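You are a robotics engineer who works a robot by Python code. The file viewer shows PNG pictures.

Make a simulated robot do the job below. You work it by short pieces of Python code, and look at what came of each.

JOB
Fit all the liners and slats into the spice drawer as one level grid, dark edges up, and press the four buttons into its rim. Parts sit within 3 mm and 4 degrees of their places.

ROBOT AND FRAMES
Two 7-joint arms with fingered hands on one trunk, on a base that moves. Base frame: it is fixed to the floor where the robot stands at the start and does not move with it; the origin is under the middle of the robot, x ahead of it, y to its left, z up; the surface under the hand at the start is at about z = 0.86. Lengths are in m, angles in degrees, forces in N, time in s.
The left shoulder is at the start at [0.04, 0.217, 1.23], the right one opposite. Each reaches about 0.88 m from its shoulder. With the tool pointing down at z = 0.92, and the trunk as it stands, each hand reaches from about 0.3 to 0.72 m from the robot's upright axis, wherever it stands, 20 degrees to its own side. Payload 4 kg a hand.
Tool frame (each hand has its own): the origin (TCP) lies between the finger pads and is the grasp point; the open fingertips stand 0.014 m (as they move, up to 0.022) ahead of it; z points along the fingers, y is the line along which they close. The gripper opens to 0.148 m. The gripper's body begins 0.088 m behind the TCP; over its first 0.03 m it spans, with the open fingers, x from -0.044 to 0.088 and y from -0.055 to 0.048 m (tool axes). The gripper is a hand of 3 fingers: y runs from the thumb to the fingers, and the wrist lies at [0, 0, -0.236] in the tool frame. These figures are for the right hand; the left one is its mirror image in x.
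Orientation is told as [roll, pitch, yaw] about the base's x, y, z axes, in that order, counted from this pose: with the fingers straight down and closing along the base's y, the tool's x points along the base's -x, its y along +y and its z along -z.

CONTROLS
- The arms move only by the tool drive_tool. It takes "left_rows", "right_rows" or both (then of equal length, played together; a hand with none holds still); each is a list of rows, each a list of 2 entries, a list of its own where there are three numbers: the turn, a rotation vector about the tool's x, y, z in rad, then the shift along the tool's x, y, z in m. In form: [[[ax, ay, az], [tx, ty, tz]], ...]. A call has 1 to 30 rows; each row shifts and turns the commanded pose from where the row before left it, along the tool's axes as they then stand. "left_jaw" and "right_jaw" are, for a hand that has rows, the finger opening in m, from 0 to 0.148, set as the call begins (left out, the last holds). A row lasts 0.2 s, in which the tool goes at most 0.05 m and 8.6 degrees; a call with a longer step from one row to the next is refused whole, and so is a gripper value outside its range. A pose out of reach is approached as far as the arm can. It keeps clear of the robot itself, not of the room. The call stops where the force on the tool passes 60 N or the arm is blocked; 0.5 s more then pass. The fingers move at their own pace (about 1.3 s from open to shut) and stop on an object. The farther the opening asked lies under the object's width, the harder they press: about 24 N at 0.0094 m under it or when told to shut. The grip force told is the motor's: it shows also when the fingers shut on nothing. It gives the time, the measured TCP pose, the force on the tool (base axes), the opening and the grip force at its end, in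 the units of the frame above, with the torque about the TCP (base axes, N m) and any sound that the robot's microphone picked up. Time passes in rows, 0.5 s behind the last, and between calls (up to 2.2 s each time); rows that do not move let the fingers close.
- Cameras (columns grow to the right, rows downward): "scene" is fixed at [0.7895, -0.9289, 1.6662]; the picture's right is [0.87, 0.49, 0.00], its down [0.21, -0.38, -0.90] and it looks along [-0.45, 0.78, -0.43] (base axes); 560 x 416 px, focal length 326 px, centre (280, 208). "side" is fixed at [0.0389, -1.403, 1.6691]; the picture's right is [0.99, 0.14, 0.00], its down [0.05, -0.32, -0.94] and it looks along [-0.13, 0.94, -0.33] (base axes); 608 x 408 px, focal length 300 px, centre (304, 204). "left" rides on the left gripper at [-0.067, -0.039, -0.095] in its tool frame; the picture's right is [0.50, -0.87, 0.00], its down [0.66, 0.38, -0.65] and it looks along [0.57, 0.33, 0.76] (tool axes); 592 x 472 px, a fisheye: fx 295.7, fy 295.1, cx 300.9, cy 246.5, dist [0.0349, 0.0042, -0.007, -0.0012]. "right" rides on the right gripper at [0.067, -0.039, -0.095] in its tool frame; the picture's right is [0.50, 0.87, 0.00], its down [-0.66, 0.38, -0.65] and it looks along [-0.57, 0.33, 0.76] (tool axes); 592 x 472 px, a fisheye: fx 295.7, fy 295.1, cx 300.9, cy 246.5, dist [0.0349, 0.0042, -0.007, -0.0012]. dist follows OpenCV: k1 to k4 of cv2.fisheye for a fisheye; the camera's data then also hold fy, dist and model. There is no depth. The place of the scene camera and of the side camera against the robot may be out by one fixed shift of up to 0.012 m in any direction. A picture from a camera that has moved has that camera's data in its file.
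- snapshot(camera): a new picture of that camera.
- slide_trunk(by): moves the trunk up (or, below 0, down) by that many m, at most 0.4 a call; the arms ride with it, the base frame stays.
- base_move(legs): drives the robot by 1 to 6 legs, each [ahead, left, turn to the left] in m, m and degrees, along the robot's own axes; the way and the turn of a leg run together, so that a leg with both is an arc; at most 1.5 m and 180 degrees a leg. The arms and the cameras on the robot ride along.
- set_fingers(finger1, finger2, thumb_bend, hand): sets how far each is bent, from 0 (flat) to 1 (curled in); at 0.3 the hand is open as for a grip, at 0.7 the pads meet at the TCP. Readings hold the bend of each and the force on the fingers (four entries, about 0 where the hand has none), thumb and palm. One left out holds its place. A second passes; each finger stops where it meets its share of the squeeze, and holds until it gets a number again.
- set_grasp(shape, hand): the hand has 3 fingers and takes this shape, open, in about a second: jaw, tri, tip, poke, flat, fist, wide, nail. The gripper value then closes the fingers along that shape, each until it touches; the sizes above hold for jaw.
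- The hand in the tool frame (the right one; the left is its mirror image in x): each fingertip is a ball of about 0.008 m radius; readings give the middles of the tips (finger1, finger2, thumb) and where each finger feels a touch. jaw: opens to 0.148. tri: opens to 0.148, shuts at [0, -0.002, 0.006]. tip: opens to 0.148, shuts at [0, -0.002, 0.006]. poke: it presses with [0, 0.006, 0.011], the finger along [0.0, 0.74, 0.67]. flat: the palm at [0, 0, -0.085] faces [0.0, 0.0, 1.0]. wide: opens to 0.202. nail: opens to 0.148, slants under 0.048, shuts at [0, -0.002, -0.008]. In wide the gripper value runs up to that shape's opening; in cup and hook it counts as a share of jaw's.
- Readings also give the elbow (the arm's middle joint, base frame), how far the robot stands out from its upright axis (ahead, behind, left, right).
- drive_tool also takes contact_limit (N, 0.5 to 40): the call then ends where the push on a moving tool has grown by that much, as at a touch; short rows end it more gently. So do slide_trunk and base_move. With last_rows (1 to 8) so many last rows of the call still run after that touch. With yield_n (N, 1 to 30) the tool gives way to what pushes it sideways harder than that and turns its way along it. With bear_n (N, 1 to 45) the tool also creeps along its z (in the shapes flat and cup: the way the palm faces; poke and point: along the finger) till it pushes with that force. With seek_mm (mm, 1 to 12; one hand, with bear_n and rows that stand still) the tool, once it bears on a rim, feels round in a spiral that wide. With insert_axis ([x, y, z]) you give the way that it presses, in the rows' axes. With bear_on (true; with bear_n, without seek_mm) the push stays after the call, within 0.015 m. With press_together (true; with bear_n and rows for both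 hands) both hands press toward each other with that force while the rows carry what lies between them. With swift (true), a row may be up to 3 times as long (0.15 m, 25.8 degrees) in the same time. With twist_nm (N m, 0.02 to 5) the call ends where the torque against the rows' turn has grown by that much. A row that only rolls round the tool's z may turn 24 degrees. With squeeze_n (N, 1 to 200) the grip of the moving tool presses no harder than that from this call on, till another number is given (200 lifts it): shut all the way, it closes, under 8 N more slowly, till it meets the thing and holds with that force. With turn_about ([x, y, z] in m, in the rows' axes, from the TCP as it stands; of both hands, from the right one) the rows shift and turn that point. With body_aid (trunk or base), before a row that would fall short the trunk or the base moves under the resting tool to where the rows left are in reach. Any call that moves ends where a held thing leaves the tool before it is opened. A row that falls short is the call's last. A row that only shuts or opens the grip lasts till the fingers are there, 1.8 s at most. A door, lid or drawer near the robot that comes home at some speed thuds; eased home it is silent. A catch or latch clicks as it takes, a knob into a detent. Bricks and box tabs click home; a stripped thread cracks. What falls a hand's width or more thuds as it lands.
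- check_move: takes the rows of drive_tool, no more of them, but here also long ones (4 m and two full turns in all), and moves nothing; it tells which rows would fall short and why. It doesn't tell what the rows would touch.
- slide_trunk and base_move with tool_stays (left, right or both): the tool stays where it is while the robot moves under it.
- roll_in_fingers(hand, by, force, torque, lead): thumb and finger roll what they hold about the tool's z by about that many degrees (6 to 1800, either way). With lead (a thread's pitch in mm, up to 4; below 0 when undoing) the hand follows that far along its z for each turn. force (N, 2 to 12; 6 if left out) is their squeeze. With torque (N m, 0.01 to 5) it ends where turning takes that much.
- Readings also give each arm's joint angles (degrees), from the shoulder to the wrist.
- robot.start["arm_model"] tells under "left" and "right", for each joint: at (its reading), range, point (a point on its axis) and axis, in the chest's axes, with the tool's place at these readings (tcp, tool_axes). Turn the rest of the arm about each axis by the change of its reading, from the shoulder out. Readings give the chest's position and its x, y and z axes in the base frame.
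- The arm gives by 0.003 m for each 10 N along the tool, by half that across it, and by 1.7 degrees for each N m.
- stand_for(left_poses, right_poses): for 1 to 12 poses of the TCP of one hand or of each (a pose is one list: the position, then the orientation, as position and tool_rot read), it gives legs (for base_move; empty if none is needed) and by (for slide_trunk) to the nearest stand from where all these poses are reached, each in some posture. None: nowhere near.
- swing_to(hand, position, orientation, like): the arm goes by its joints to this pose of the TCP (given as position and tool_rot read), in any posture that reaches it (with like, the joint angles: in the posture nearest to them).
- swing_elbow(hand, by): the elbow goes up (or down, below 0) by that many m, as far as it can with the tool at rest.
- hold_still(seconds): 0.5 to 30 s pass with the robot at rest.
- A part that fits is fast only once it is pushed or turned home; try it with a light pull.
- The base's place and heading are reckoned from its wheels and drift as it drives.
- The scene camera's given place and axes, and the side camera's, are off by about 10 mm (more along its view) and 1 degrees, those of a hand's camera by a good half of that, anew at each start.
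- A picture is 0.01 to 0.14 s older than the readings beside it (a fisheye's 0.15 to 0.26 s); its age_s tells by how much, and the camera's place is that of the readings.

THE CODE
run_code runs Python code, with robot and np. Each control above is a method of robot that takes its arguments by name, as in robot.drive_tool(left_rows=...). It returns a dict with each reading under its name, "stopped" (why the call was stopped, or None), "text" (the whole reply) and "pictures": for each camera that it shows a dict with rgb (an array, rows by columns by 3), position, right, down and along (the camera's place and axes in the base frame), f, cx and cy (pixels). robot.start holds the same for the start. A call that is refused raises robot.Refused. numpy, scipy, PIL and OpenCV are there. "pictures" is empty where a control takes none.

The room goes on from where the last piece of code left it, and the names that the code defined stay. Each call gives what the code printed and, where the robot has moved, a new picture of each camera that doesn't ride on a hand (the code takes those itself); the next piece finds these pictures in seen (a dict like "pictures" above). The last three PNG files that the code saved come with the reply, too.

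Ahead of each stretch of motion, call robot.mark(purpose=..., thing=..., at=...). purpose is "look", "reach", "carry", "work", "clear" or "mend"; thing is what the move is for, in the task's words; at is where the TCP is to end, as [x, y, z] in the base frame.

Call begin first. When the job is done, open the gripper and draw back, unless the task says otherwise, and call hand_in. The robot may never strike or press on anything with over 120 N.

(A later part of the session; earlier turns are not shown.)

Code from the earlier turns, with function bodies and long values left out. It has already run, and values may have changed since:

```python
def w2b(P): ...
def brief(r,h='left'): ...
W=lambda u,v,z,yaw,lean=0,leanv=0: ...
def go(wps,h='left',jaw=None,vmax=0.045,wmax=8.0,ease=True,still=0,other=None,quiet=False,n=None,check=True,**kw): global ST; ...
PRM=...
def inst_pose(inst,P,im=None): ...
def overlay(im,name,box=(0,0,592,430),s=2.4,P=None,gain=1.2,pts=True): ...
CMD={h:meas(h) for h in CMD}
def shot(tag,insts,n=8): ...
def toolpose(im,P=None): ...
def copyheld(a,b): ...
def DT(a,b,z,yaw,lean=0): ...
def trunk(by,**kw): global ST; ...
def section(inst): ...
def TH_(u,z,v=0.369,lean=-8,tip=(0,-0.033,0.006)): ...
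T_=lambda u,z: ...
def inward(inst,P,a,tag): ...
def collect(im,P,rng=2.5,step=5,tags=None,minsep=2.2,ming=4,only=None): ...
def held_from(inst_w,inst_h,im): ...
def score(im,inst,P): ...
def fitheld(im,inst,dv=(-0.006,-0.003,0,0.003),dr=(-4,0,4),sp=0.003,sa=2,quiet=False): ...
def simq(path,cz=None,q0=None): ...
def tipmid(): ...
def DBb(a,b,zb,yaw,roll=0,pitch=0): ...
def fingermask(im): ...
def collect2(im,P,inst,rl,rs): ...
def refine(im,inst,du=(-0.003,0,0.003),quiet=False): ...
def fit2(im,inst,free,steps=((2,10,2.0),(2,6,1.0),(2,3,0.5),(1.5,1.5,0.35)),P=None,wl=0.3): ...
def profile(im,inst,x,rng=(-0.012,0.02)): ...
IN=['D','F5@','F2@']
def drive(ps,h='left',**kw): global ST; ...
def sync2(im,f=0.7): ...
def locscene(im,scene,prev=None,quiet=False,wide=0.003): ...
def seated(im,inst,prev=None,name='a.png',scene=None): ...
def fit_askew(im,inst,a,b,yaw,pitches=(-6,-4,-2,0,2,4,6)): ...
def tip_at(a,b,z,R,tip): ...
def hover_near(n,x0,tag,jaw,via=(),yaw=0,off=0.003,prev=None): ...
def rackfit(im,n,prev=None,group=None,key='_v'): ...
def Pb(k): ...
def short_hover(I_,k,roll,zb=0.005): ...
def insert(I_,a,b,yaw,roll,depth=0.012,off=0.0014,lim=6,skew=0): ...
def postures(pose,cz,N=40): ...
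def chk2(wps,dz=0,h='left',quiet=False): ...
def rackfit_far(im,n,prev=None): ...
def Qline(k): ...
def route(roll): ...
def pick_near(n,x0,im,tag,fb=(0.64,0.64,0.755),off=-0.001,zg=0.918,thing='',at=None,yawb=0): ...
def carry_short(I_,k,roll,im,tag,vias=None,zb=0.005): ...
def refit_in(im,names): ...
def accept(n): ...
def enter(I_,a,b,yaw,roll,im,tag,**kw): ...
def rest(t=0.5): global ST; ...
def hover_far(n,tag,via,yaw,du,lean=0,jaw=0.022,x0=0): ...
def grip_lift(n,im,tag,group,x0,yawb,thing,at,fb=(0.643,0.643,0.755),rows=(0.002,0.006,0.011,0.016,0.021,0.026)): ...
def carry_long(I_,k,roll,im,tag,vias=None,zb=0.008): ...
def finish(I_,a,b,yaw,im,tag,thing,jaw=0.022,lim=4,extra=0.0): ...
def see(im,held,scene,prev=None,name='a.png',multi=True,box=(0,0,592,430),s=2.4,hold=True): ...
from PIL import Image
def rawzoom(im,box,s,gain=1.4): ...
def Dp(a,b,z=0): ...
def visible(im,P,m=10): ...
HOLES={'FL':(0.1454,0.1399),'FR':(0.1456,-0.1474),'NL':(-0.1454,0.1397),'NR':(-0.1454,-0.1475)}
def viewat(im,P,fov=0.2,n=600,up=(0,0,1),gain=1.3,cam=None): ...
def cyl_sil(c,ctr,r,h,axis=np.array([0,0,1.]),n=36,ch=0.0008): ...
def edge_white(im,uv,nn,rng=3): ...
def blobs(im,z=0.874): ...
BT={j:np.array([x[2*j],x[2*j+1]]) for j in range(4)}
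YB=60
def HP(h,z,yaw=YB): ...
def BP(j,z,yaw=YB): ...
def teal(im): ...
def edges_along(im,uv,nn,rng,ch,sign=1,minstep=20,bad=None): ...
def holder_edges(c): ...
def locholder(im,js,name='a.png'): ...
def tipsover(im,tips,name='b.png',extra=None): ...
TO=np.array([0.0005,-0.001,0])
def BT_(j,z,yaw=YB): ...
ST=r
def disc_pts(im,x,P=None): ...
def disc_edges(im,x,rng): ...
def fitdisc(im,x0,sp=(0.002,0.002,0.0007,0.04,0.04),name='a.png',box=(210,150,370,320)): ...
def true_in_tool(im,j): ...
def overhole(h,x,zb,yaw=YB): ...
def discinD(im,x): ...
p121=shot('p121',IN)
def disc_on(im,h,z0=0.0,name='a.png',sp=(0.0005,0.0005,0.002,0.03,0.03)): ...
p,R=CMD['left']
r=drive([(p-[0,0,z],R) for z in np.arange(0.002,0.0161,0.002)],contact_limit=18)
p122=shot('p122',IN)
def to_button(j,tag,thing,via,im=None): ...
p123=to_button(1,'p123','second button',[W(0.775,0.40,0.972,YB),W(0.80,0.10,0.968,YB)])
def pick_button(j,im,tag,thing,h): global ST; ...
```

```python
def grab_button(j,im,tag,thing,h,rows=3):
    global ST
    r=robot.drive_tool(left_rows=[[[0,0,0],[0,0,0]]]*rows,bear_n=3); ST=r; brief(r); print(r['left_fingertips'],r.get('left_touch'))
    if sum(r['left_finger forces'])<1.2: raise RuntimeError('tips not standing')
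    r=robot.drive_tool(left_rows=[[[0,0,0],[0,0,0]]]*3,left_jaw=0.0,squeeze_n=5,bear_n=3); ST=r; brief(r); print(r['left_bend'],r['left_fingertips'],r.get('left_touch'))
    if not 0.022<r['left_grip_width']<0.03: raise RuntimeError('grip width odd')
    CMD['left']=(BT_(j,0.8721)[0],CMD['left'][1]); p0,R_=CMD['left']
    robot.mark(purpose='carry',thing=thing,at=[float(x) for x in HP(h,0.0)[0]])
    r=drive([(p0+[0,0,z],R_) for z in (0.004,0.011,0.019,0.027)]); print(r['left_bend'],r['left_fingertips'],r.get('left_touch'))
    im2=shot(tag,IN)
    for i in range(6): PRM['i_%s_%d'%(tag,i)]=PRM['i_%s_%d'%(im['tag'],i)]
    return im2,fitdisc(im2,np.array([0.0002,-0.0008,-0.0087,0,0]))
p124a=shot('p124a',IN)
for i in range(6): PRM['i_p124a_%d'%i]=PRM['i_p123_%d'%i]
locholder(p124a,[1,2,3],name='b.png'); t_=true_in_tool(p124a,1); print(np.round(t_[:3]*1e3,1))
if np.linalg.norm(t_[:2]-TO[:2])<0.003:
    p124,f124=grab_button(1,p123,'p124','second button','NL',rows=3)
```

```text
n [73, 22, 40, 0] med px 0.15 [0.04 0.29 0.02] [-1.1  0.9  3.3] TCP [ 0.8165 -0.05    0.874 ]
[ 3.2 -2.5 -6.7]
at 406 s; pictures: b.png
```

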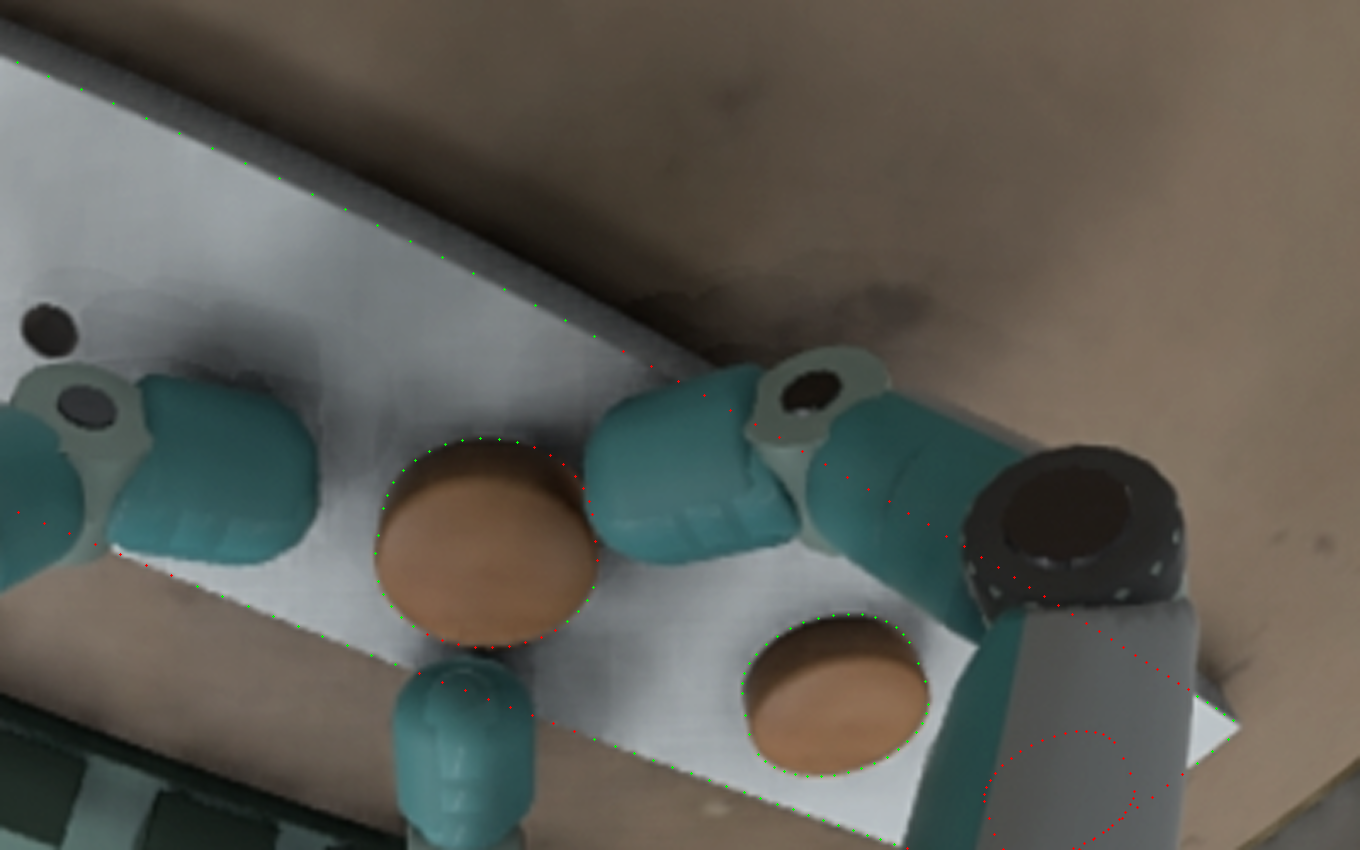

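```python
def grab_button(j,im,tag,thing,h,rows=4,shift=(0,0)):
    global ST
    rw=[[[0,0,0],[shift[0]/2,shift[1]/2,0]]]*2+[[[0,0,0],[0,0,0]]]*(rows-2)
    r=robot.drive_tool(left_rows=rw,bear_n=3); ST=r; brief(r); print(r['left_fingertips'],r.get('left_touch'))
    if sum(r['left_finger forces'])<1.2: raise RuntimeError('tips not standing')
    r=robot.drive_tool(left_rows=[[[0,0,0],[0,0,0]]]*3,left_jaw=0.0,squeeze_n=5,bear_n=3); ST=r; brief(r); print(r['left_bend'],r['left_fingertips'],r.get('left_touch'))
    if not 0.022<r['left_grip_width']<0.03: raise RuntimeError('grip width odd')
    CMD['left']=(BT_(j,0.8721)[0],CMD['left'][1]); p0,R_=CMD['left']
    robot.mark(purpose='carry',thing=thing,at=[float(x) for x in HP(h,0.0)[0]])
    r=drive([(p0+[0,0,z],R_) for z in (0.004,0.011,0.019,0.027)]); print(r['left_bend'],r['left_fingertips'],r.get('left_touch'))
    im2=shot(tag,IN)
    for i in range(6): PRM['i_%s_%d'%(tag,i)]=PRM['i_%s_%d'%(im['tag'],i)]
    return im2,fitdisc(im2,np.array([0.0002,-0.0008,-0.0087,0,0]))
p124,f124=grab_button(1,p123,'p124','second button','NL',rows=4,shift=(0.0024,-0.0015))
```

```text
t 407.5 stop=None  uvz [ 0.8181 -0.0547  0.8703] rpy [-0.3  0.4 60. ]  err mm [ 1.5 -1.6 -5.7] deg [-0.5  -0.06  0.  ]
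   F [-0.4  1.1  3.3] M [0.03 0.03 0.04] w 0.0378 gf 0.1 ff [2.6, 0.6, 0.0, 0.0, 0.1, 0.0] q [74.0, 38.3, -104.0, 69.5, -114.6, 73.9, 17.2] chest z 1.326
   >> left joints allow a turn about the tool's z of: [190.0, -180.0]
[[-0.0229, 0.0123, -0.0075], [0.0235, 0.014, -0.0076], [0.0003, -0.0273, -0.0081]] [[-0.0187, 0.0111, -0.0001], [0.0182, 0.0132, 0.0], None]
t 408.7 stop=None  uvz [ 0.8178 -0.0551  0.8698] rpy [-0.3  0.4 60. ]  err mm [ 1.3 -2.1 -6.2] deg [-0.5  -0.06  0.  ]
   F [ 0.1 -0.   3.1] M [0.06 0.05 0.01] w 0.0256 gf 4.9 ff [4.4, 2.5, 0.0, 0.0, 3.4, 0.0] q [73.9, 38.3, -104.0, 69.6, -114.7, 73.8, 17.3] chest z 1.326
   >> left joints allow a turn about the tool's z of: [190.0, -180.0]
[0.69, 0.7, 0.56] [[-0.0178, 0.0101, -0.0089], [0.0152, 0.0088, -0.0079], [0.0, -0.0221, -0.0076]] [[-0.0156, 0.0076, -0.0059], [0.0113, 0.0057, -0.0069], [-0.0011, -0.0162, -0.0072]]
t 410.0 stop=None  uvz [ 0.8173 -0.0544  0.8962] rpy [ 0.1  0.1 60.1]  err mm [ 0.8 -1.3 -2.9] deg [-0.04  0.14  0.1 ]
   F [ 0.6 -0.4  0.2] M [ 0.02  0.02 -0.03] w 0.0248 gf 4.7 ff [4.2, 2.8, 0.0, 0.0, 4.0, 0.0] q [77.0, 39.6, -104.5, 72.7, -114.9, 76.9, 17.6] chest z 1.3261
   >> left joints allow a turn about the tool's z of: [190.0, -180.0]
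[0.69, 0.71, 0.56] [[-0.0173, 0.0103, -0.0093], [0.0167, 0.0098, -0.0082], [-0.0003, -0.021, -0.0091]] [[-0.0129, 0.0068, -0.0083], [0.0099, 0.0059, -0.0093], [-0.0011, -0.0154, -0.0086]]
disc in tool mm [ 0.8  0.1 -8.6] tilt [1.3 0.4] n 52 med px 0.19
at 410 s; pictures: scene, side, a.png
```

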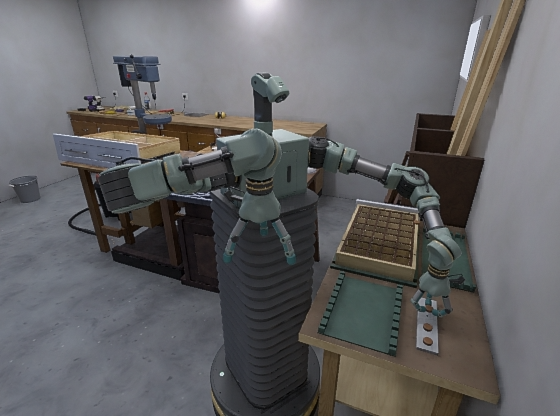

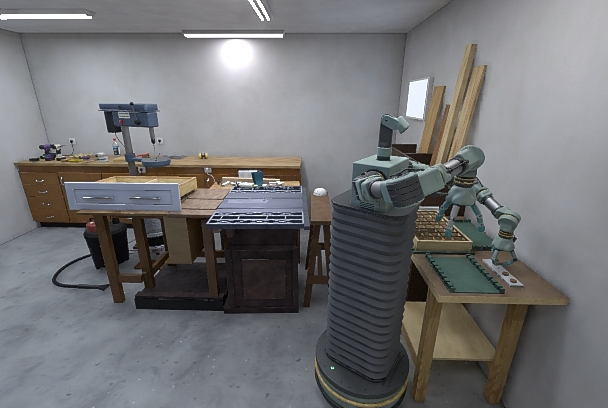

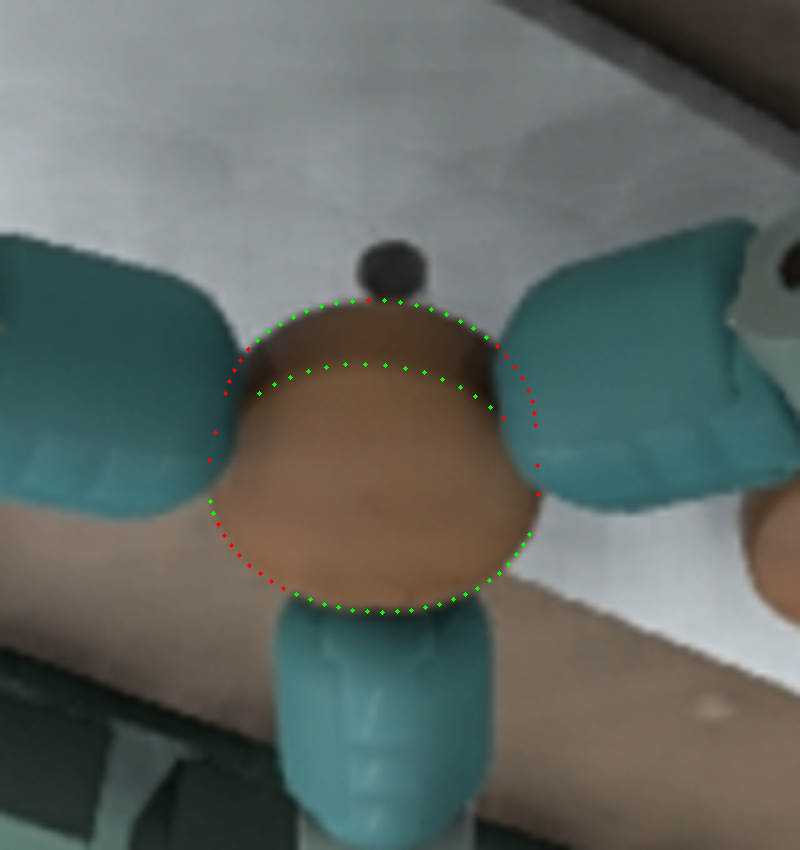

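```python
def to_hole(h,x,via,tag,zb=0.022):
    x=np.r_[x[:3],0,0]
    r=go(via+[overhole(h,x,zb)],vmax=0.04,still=1); print(r['left_bend'],r['left_fingertips'],r.get('left_touch'))
    im=shot(tag,IN); locscene(im,IN); overlay(im,'b.png',gain=1.3); f=fitdisc(im,x); discinD(im,f); print(HOLES[h]); return im,f
p125,f125=to_hole('NL',f124,[W(0.812,-0.03,0.945,YB),W(0.785,0.07,0.968,YB),W(0.64,0.32,0.972,YB),W(0.505,0.475,0.968,YB)],'p125')
```

```text
t 415.0 stop=None  uvz [0.4698 0.503  0.9506] rpy [ 0.2  0.1 60.1]  err mm [-1.1 -3.1 -4.8] deg [0.01 0.22 0.41]
   F [-0.  -0.9 -1.1] M [-0.02  0.   -0.01] w 0.0244 gf 5.3 ff [4.2, 2.2, 0.0, 0.0, 4.7, 0.1] q [74.0, 140.3, -121.2, 118.1, -113.9, 55.8, -33.1] chest z 1.3191
   >> left joints allow a turn about the tool's z of: [230.0, -210.0]
[0.69, 0.71, 0.56] [[-0.0178, 0.0102, -0.0088], [0.0147, 0.0071, -0.0089], [0.0006, -0.0206, -0.0078]] [[-0.0137, 0.0061, -0.0085], [0.0097, 0.0041, -0.0088], [-0.0008, -0.0165, -0.0083]]
p125 scene scores [413, 413] med 0.24
i_p125_0=0.09(0.02)  i_p125_1=-0.06(0.06)  i_p125_2=-0.02(0.02)  i_p125_3=1.46(0.06)  i_p125_4=0.86(0.05)  i_p125_5=0.91(0.09)
disc in tool mm [ 0.5 -0.2 -8.3] tilt [-0.3  1.4] n 58 med px 0.20
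underside middle in drawer mm [-144.3  137.5   18.2] axis [1. 1.]
(-0.1454, 0.1397)
at 415 s; pictures: scene, side, b.png, a.png
```

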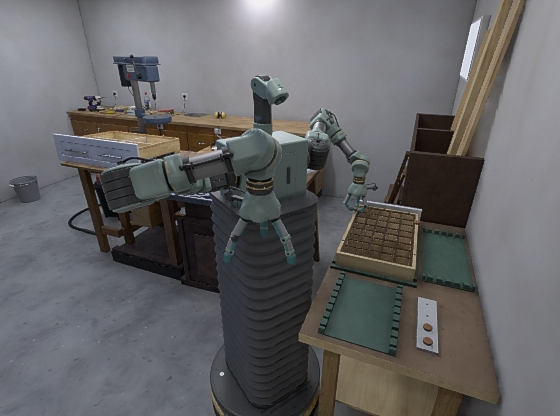

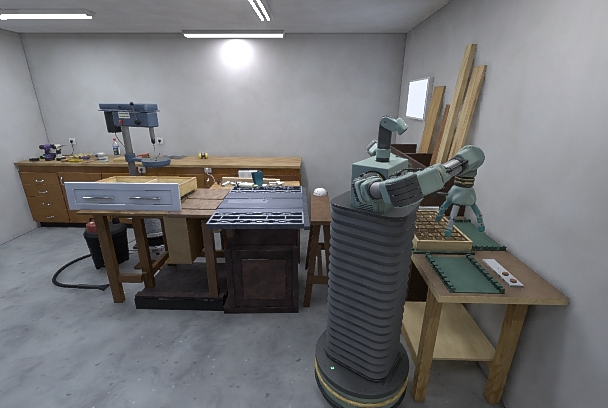

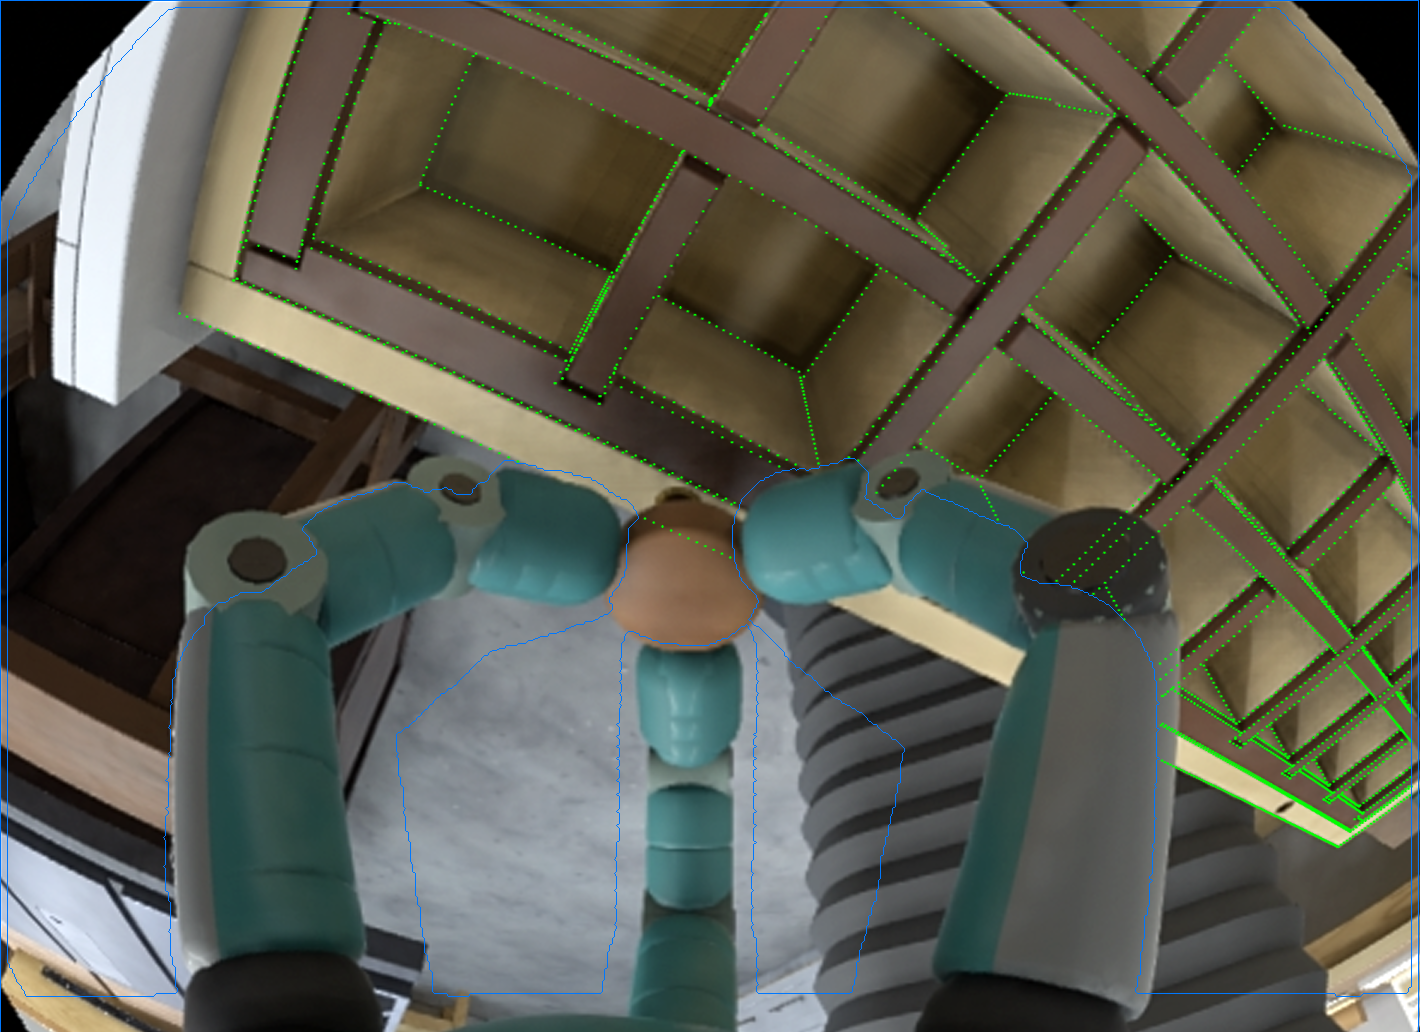

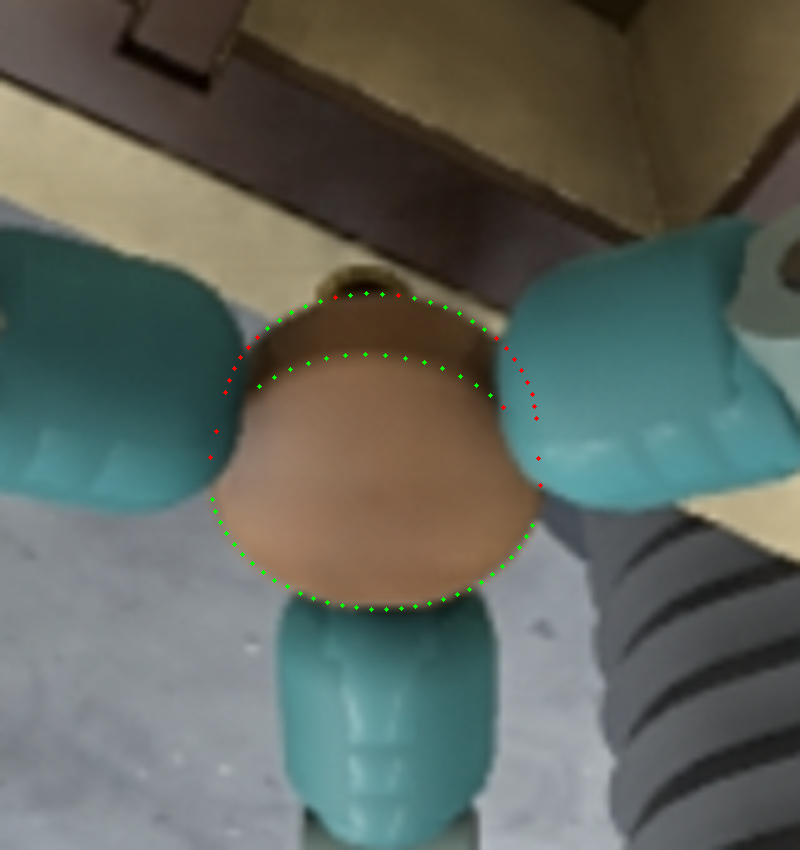

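```python
def near_hole(h,x,im,tag,zb=0.0115):
    x=np.r_[x[:3],0,0]; sync2(im,0.9)
    r=go([overhole(h,x,zb)],vmax=0.005,ease=False,contact_limit=3,still=1)
    im2=shot(tag,IN); locscene(im2,IN,im); f=fitdisc(im2,x); q=discinD(im2,np.r_[(f[:3]+x[:3])/2,0,0]); return im2,f,q
def peg_in(h,x,q,im,tag):
    p,R=CMD['left']; o,RD=inst_pose('D',PRM); e=q[:2]-np.array(HOLES[h]); sh=-0.7*(RD@np.r_[e,0]); dz=q[2]-0.0003
    n=int(np.ceil(dz/0.0022))
    r=drive([(p+sh+[0,0,-dz*(i+1)/n],R) for i in range(n)],contact_limit=5); print(r['left_bend'],r['left_fingertips'],r.get('left_touch'))
    im2=shot(tag,IN); locscene(im2,IN,im); f=fitdisc(im2,np.r_[x[:3],0,0],sp=(0.002,0.002,0.002,0.06,0.06)); return im2,f,discinD(im2,f)
p126,f126,q126=near_hole('NL',f125,p125,'p126')
if np.linalg.norm(q126[:2]-HOLES['NL'])<0.0013:
    p127,f127,q127=peg_in('NL',f126,q126,p126,'p127')
```

```text
sync by [ 0.7 -1.9 -3.2] [0.05 0.09 0.34]
t 416.0 stop=None  uvz [0.4677 0.504  0.9435] rpy [ 0.1  0.2 59.7]  err mm [-2.8 -2.1 -1.6] deg [-0.12  0.19  0.01]
   F [-0.1  0.9  1.1] M [-0.05  0.01  0.  ] w 0.0244 gf 4.3 ff [4.1, 2.1, 0.0, 0.0, 4.8, 0.0] q [72.4, 138.3, -123.6, 117.0, -112.6, 51.1, -31.5] chest z 1.3219
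   >> left joints allow a turn about the tool's z of: [230.0, -210.0]
p126 scene scores [382, 381, 381] med 0.23
i_p126_0=0.15(0.02)  i_p126_1=-0.02(0.06)  i_p126_2=-0.06(0.02)  i_p126_3=2.89(0.05)  i_p126_4=0.36(0.05)  i_p126_5=2.00(0.08)
disc in tool mm [ 0.5 -0.4 -8.4] tilt [-0.8  1.1] n 60 med px 0.19
underside middle in drawer mm [-144.7  138.5   11.3] axis [ 0.1 -0. ]
at 416 s; pictures: scene, side, a.png
```

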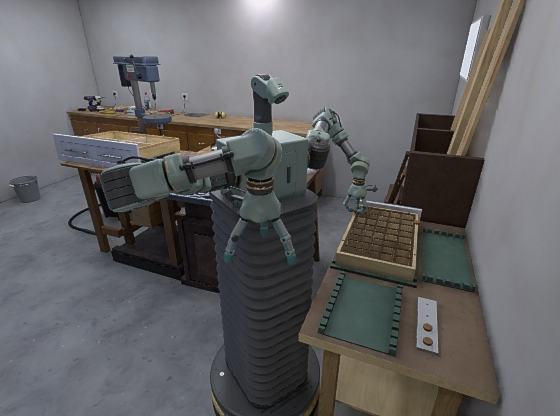

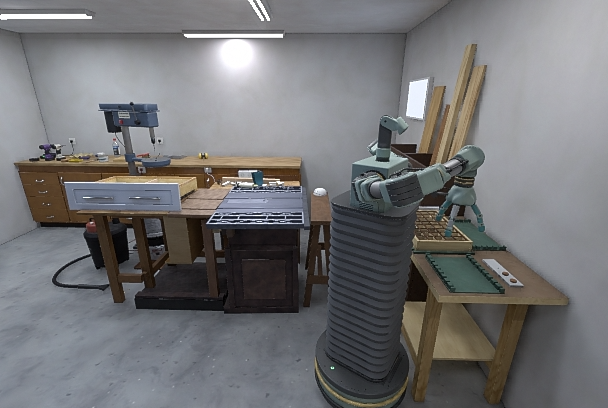

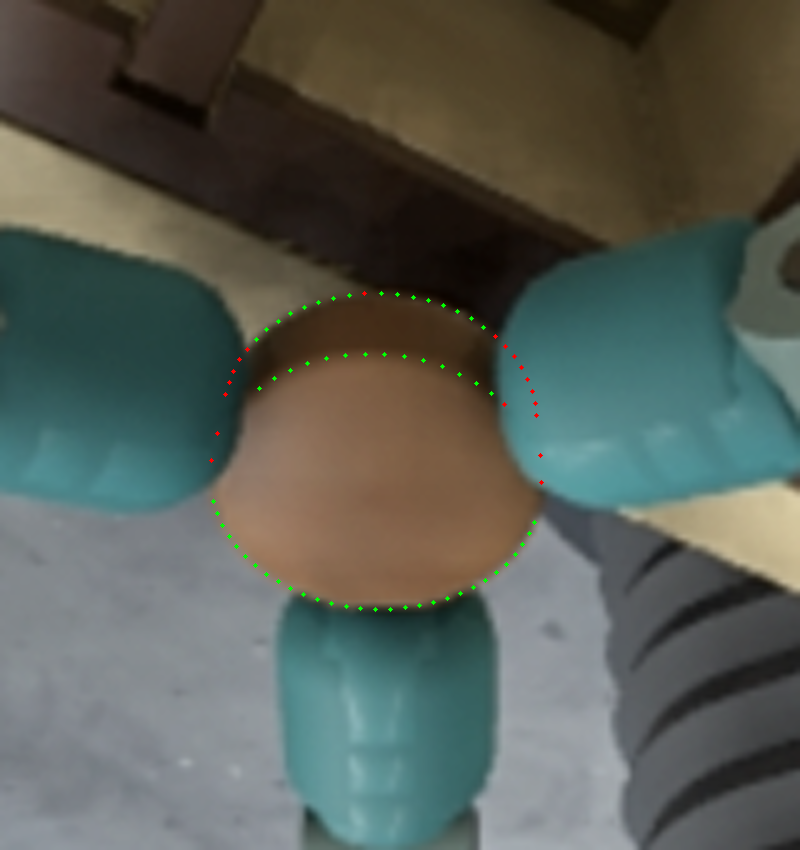

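```python
p127,f127,q127=peg_in('NL',f126,q126,p126,'p127')
```

```text
t 417.6 stop=None  uvz [0.4688 0.5058 0.9325] rpy [ 0.1  0.1 59.7]  err mm [-1.2 -1.  -1.7] deg [-0.04  0.14  0.01]
   F [-0.3 -0.1  1.3] M [ 0.02 -0.02 -0.04] w 0.0246 gf 3.8 ff [3.6, 1.5, 0.1, 0.0, 3.8, 0.0] q [73.8, 137.5, -125.7, 115.8, -113.6, 50.1, -30.8] chest z 1.3218
   >> left joints allow a turn about the tool's z of: [230.0, -210.0]
[0.69, 0.7, 0.56] [[-0.0169, 0.0103, -0.0077], [0.0168, 0.0076, -0.0073], [0.0006, -0.0206, -0.0078]] [[-0.013, 0.0065, -0.0075], [0.0103, 0.0052, -0.0076], [-0.0007, -0.015, -0.0071]]
p127 scene scores [372, 372, 371] med 0.24
i_p127_0=0.10(0.02)  i_p127_1=-0.05(0.05)  i_p127_2=-0.12(0.02)  i_p127_3=1.78(0.04)  i_p127_4=0.10(0.04)  i_p127_5=1.27(0.07)
disc in tool mm [ 0.4 -0.3 -8.6] tilt [0.4 1.5] n 50 med px 0.18
underside middle in drawer mm [-145.4  139.6   -0.2] axis [0.4 1.4]
at 418 s; pictures: scene, side, a.png
```

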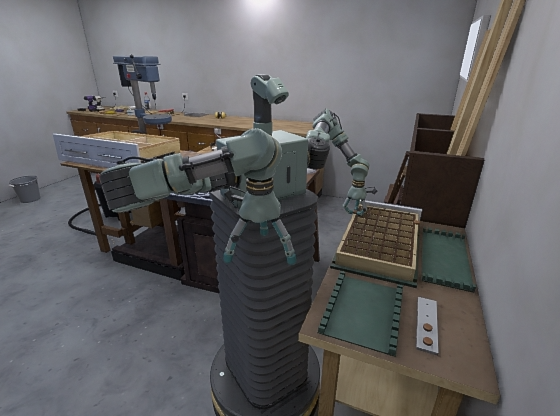

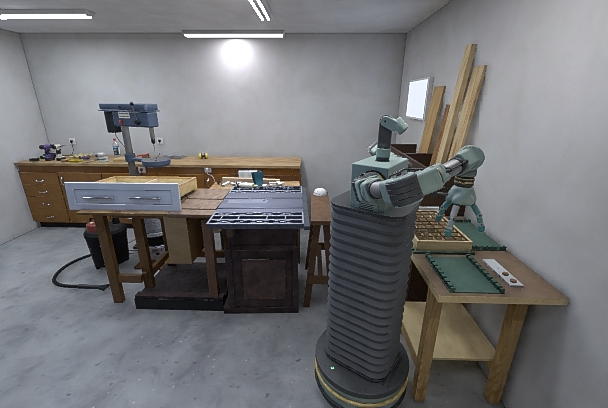

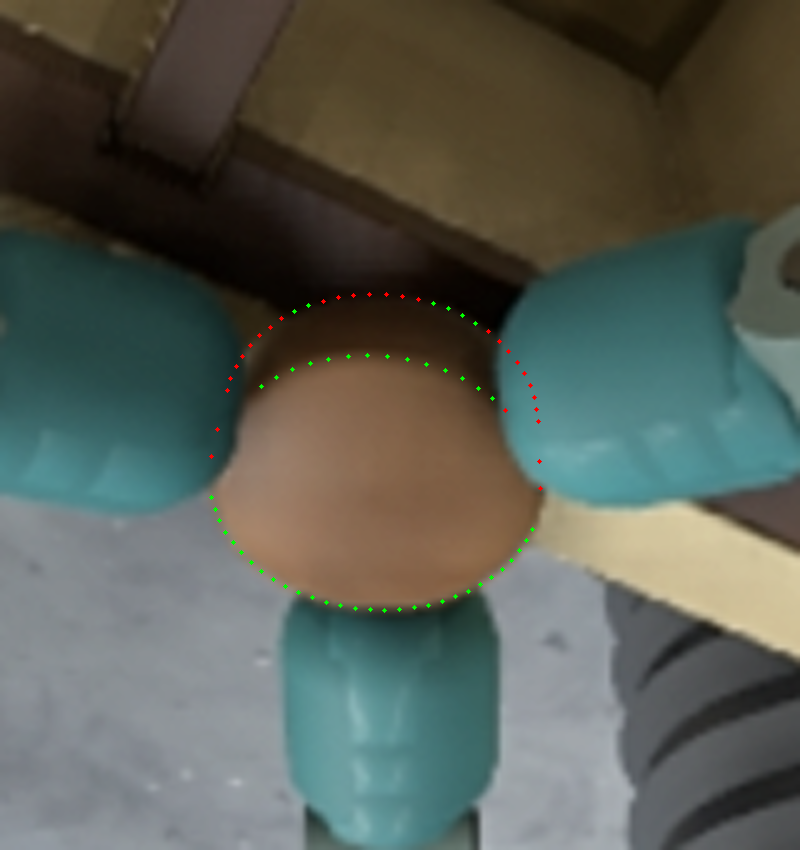

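```python
def press_button(h,thing,im,tag):
    robot.mark(purpose='work',thing=thing,at=[float(x) for x in HP(h,0.009)[0]])
    p,R=CMD['left']
    r=drive([(p,R),(p,R),(p+[0,0,0.005],R),(p+[0,0,0.011],R),(p+[0,0,0.0145],R)],left_jaw=0.034,squeeze_n=200); print(r['left_fingertips'],r.get('left_touch'))
    im1=shot(tag+'a',IN); locscene(im1,IN,im,quiet=True); x=disc_on(im1,h,name='b.png')
    if not(0.002<x[2]<0.008 and np.hypot(x[0],x[1])<0.004): raise RuntimeError('hand not over the button')
    p,R=CMD['left']
    r=drive([(p,R)]*3+[(p-[0,0,z],R) for z in np.arange(0.002,0.0181,0.002)],left_jaw=0.0,contact_limit=18); print(r['left_bend'],r['left_fingertips'])
    im2=shot(tag,IN); locscene(im2,IN,im1,quiet=True); print(w2b(toolpose(im2)[0])); Image.fromarray(rawzoom(im2,(170,130,430,340),4,1.3)).save('a.png')
    CMD['left']=(toolpose(im2)[0],R); return im2
p128=press_button('NL','second button',p127,'p128')
```

```text
t 419.7 stop=None  uvz [0.469  0.5061 0.946 ] rpy [ 0.1  0.2 59.7]  err mm [-1.  -0.8 -2.7] deg [-0.12  0.19  0.01]
   F [-0.4  0.8 -0.4] M [ 0.    0.03 -0.03] w 0.034 gf 0.1 ff [0.1, 0.0, 0.0, 0.1, 0.0, 0.0] q [71.6, 138.5, -123.0, 117.0, -111.8, 50.8, -32.0] chest z 1.3217
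   >> left joints allow a turn about the tool's z of: [230.0, -210.0]
[[-0.0207, 0.0131, -0.0079], [0.0224, 0.0123, -0.0084], [-0.0003, -0.0252, -0.0072]] None
disc in tool mm [ 1.3 -0.3  4.8] tilt [1.4 0.5] n 64 med px 0.18
underside middle in drawer mm [-145.5  139.2   -0.6] axis [-0.8  1.1]
t 423.4 stop=stopped in row 10 (left hand): the force on the tool changed by as much as was asked; the commanded pose now lies on the row's line, as far along as the tool got  uvz [0.4689 0.5059 0.9426] rpy [ 0.2  0.2 59.6]  err mm [-1.1 -0.9 11.9] deg [-0.07  0.27 -0.09]
   F [-1.5 -0.4  3.3] M [-0.02 -0.03  0.  ] w 0.0 gf 24.0 ff [0.0, 0.0, 0.1, 0.0, 0.0, 0.0] q [71.8, 138.0, -123.7, 116.6, -111.9, 50.3, -31.7] chest z 1.3217
   >> left joints allow a turn about the tool's z of: [230.0, -210.0]
   >> heard: snap
   >> stopped in row 10 (left hand): the force on the tool changed by as much as was asked; the commanded pose now lies on the row's line, as far along as the tool got
[0.75, 0.75, 0.65] [[-0.0056, 0.003, -0.0093], [0.0053, 0.0041, -0.008], [-0.0001, -0.0063, -0.009]]
[0.4708 0.5062 0.9435]
at 423 s; pictures: scene, side, b.png, a.png
```

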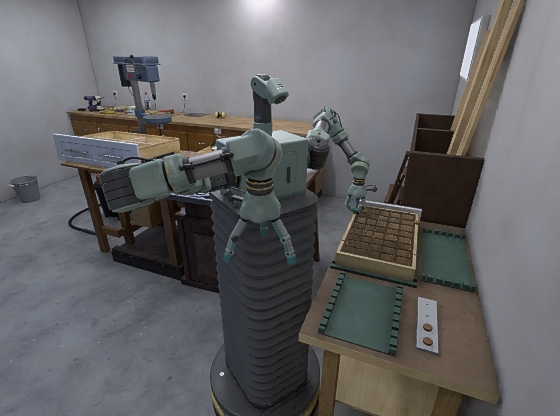

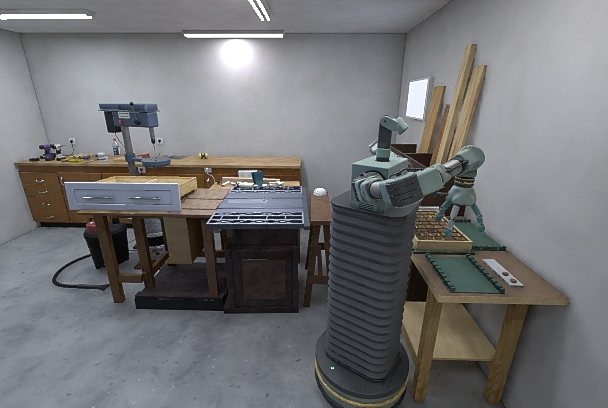

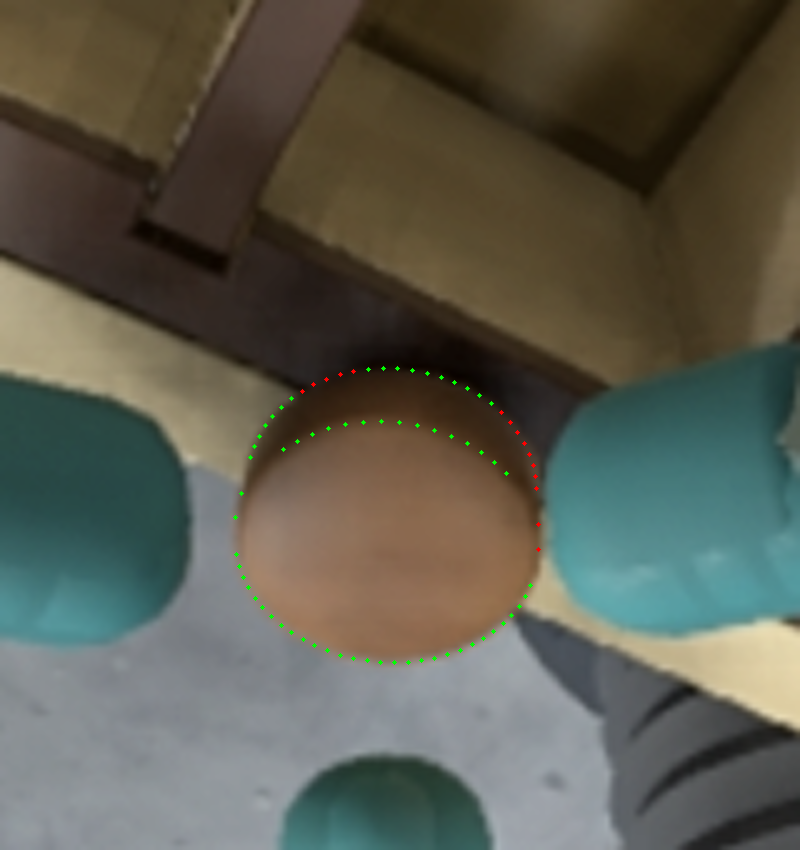

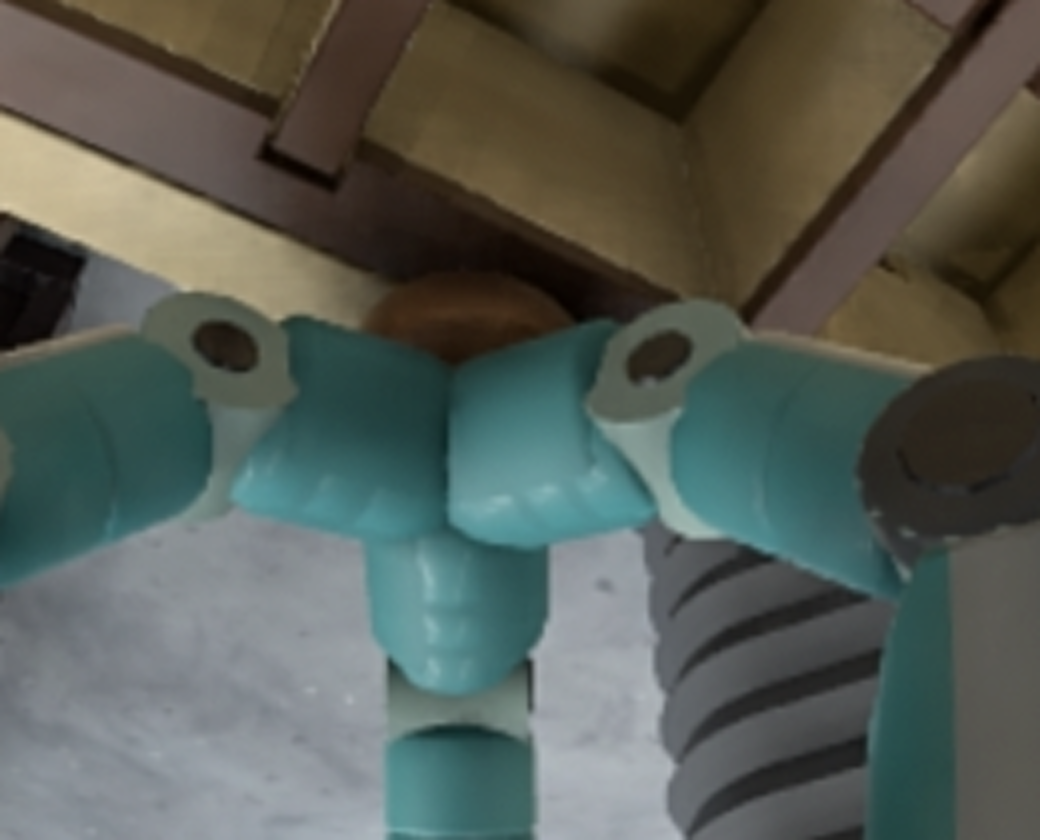

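```python
def to_button(j,tag,thing,via,im=None):
    robot.mark(purpose='reach',thing=thing,at=[float(x) for x in BT_(j,0.872)[0]])
    p,R=CMD['left']
    r=go([(p+[0,0,0.02],R)]+via+[W(BT[j][0]-0.002,BT[j][1]+0.012,0.945,YB),BT_(j,0.925),BT_(j,0.898)],jaw=0.038,still=1); print(r['left_fingertips'])
    im=shot(tag,IN); locholder(im,list(range(j,4))); return im
p129=to_button(2,'p129','third button',[W(0.52,0.46,0.975,YB),W(0.66,0.28,0.975,YB),W(0.77,0.05,0.968,YB)])
```

```text
t 428.6 stop=None  uvz [ 0.8134 -0.1131  0.8979] rpy [-0.3  0.1 60.1]  err mm [-2.9 -0.3 -0.1] deg [-0.24 -0.21  0.1 ]
   F [-0.1  0.4  0. ] M [-0.01 -0.04  0.02] w 0.0372 gf 0.0 ff [0.0, 0.0, 0.0, 0.1, 0.0, 0.0] q [72.1, 32.4, -91.4, 66.6, -125.7, 87.4, 14.5] chest z 1.3198
   >> left joints allow a turn about the tool's z of: [190.0, -180.0]
[[-0.0236, 0.0131, -0.0084], [0.023, 0.0121, -0.0078], [0.0003, -0.0266, -0.0079]]
n [116, 34, 17] med px 0.13 [-0.07  0.14  0.01] [-0.8 -0.9  2.7] TCP [ 0.8126 -0.1133  0.9008]
at 429 s; pictures: scene, side, a.png
```

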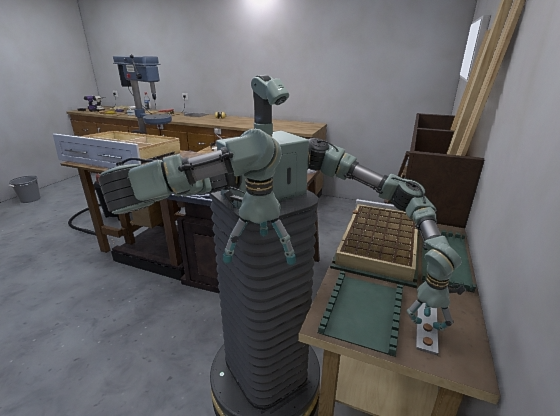

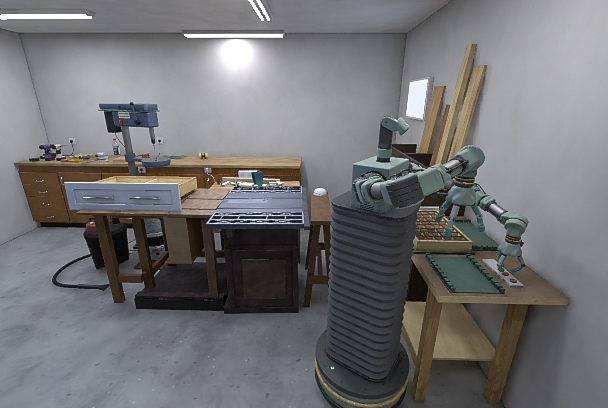

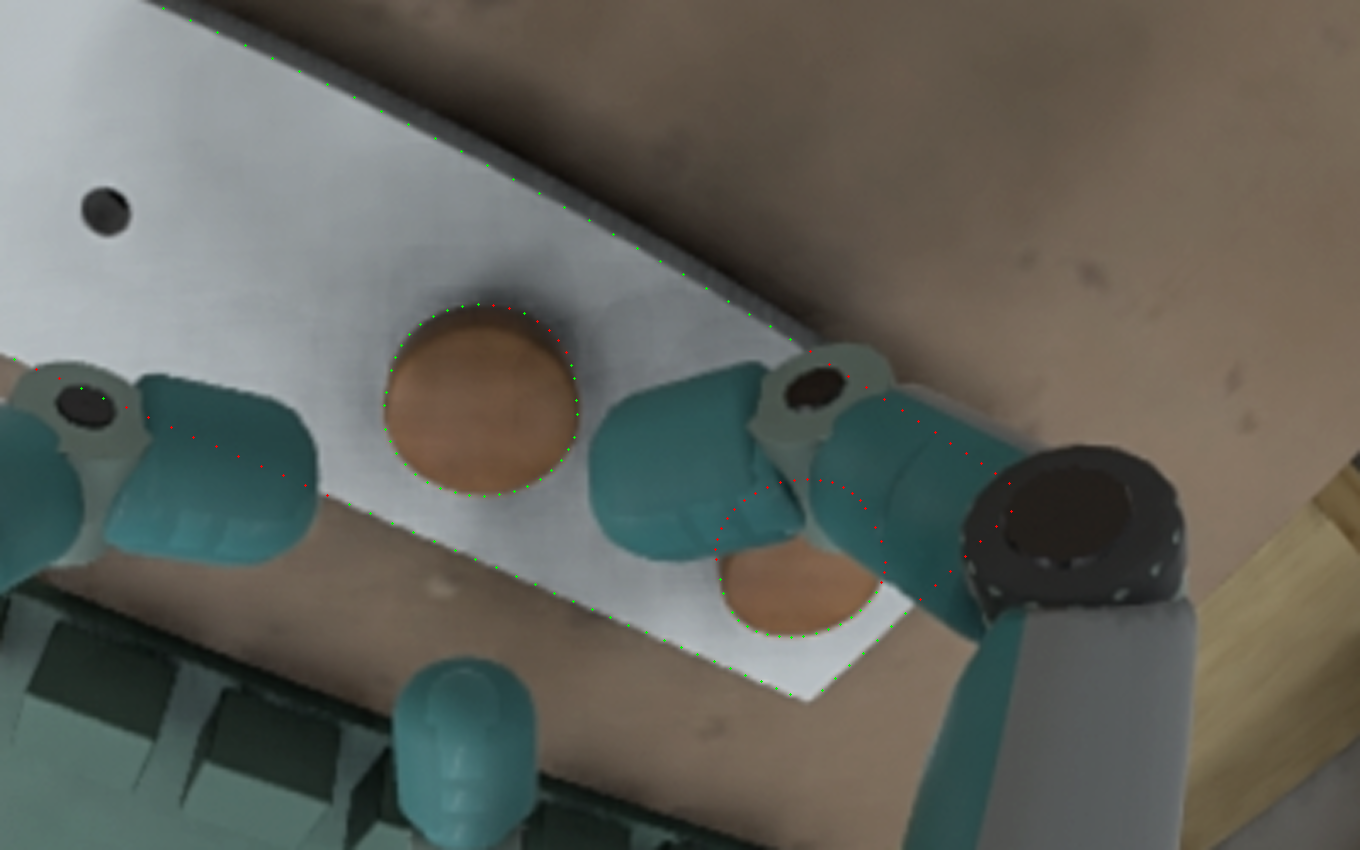

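```python
def down_to_button(j,im,tag):
    sync2(im,0.9)
    r=go([BT_(j,0.888),BT_(j,0.8755)],vmax=0.008,ease=False)
    im2=shot(tag,IN)
    for i in range(6): PRM['i_%s_%d'%(tag,i)]=PRM['i_%s_%d'%(im['tag'],i)]
    locholder(im2,list(range(j,4)),name='b.png'); t_=true_in_tool(im2,j); print(np.round(t_[:3]*1e3,1)); return im2,t_
p130,t_=down_to_button(2,p129,'p130')
e=t_[:2]-TO[:2]
if np.linalg.norm(e)<0.004:
    p131,f131=grab_button(2,p130,'p131','third button','FR',rows=5,shift=tuple(0.8*e) if np.linalg.norm(e)>0.001 else (0,0))
```

```text
sync by [-3.3 -0.4  2.5] [-0.26 -0.13  0.1 ]
t 429.7 stop=None  uvz [ 0.8145 -0.1137  0.8733] rpy [ 0.2 -0.1 59.7]  err mm [-1.7 -0.8 -2.2] deg [ 0.19  0.12 -0.3 ]
   F [-0.4  0.1 -0.9] M [-0.01 -0.01  0.04] w 0.0372 gf 0.0 ff [0.0, 0.0, 0.1, 0.1, 0.1, 0.0] q [69.8, 30.1, -91.3, 61.4, -125.0, 85.1, 12.2] chest z 1.3198
   >> left joints allow a turn about the tool's z of: [190.0, -180.0]
n [91, 21, 36] med px 0.12 [-0.05  0.23  0.08] [0.1 1.6 5. ] TCP [ 0.8152 -0.112   0.8785]
[ 0.7 -2.3 -2.3]
t 430.9 stop=None  uvz [ 0.8162 -0.1146  0.8709] rpy [-0.  -0.1 59.6]  err mm [-0.  -1.7 -4.6] deg [ 0.09 -0.05 -0.4 ]
   F [-0.8 -0.3  4. ] M [-0.04  0.05 -0.01] w 0.0379 gf 0.1 ff [0.8, 1.9, 0.0, 0.0, 1.5, 0.0] q [69.5, 29.7, -91.2, 60.4, -124.9, 84.5, 11.8] chest z 1.32
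   >> left joints allow a turn about the tool's z of: [190.0, -180.0]
[[-0.0236, 0.0131, -0.0084], [0.0229, 0.0136, -0.0079], [0.0003, -0.0266, -0.0079]] [[-0.0195, 0.0108, -0.0007], [0.0188, 0.0113, 0.0006], [0.0007, -0.0257, 0.0002]]
t 432.1 stop=None  uvz [ 0.8161 -0.1146  0.8691] rpy [ 0.1 -0.1 59.6]  err mm [-0.1 -1.7 -6.4] deg [ 0.14  0.04 -0.4 ]
   F [-1.2 -1.2  2.4] M [ 0.04 -0.    0.01] w 0.0264 gf 5.0 ff [0.4, 3.0, 0.0, 0.0, 0.7, 0.0] q [69.4, 29.7, -91.2, 60.4, -124.9, 84.6, 11.9] chest z 1.32
   >> left joints allow a turn about the tool's z of: [190.0, -180.0]
[0.67, 0.71, 0.54] [[-0.0196, 0.0115, -0.0078], [0.0138, 0.0081, -0.0076], [-0.0002, -0.024, -0.008]] [[-0.0158, 0.0079, -0.0046], [0.0094, 0.0042, -0.0048], [-0.0005, -0.0211, -0.005]]
t 433.4 stop=None  uvz [ 0.8167 -0.1145  0.8969] rpy [ 0.  -0.2 59.6]  err mm [ 0.4 -1.7 -2.2] deg [ 0.17 -0.1  -0.4 ]
   F [ 0.4  0.2 -0.6] M [-0.01  0.01  0.03] w 0.0249 gf 4.7 ff [3.6, 3.1, 0.1, 0.0, 3.6, 0.0] q [72.1, 31.5, -91.7, 64.4, -125.0, 87.3, 12.7] chest z 1.3204
   >> left joints allow a turn about the tool's z of: [190.0, -180.0]
[0.69, 0.71, 0.55] [[-0.0178, 0.0098, -0.0087], [0.0127, 0.0083, -0.0095], [-0.0004, -0.0231, -0.0083]] [[-0.0123, 0.0072, -0.0092], [0.0085, 0.0044, -0.0092], [-0.0014, -0.017, -0.0081]]
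disc in tool mm [-1.  -1.5 -8.8] tilt [ 0.4 -0.1] n 51 med px 0.15
at 433 s; pictures: scene, side, b.png, a.png
```

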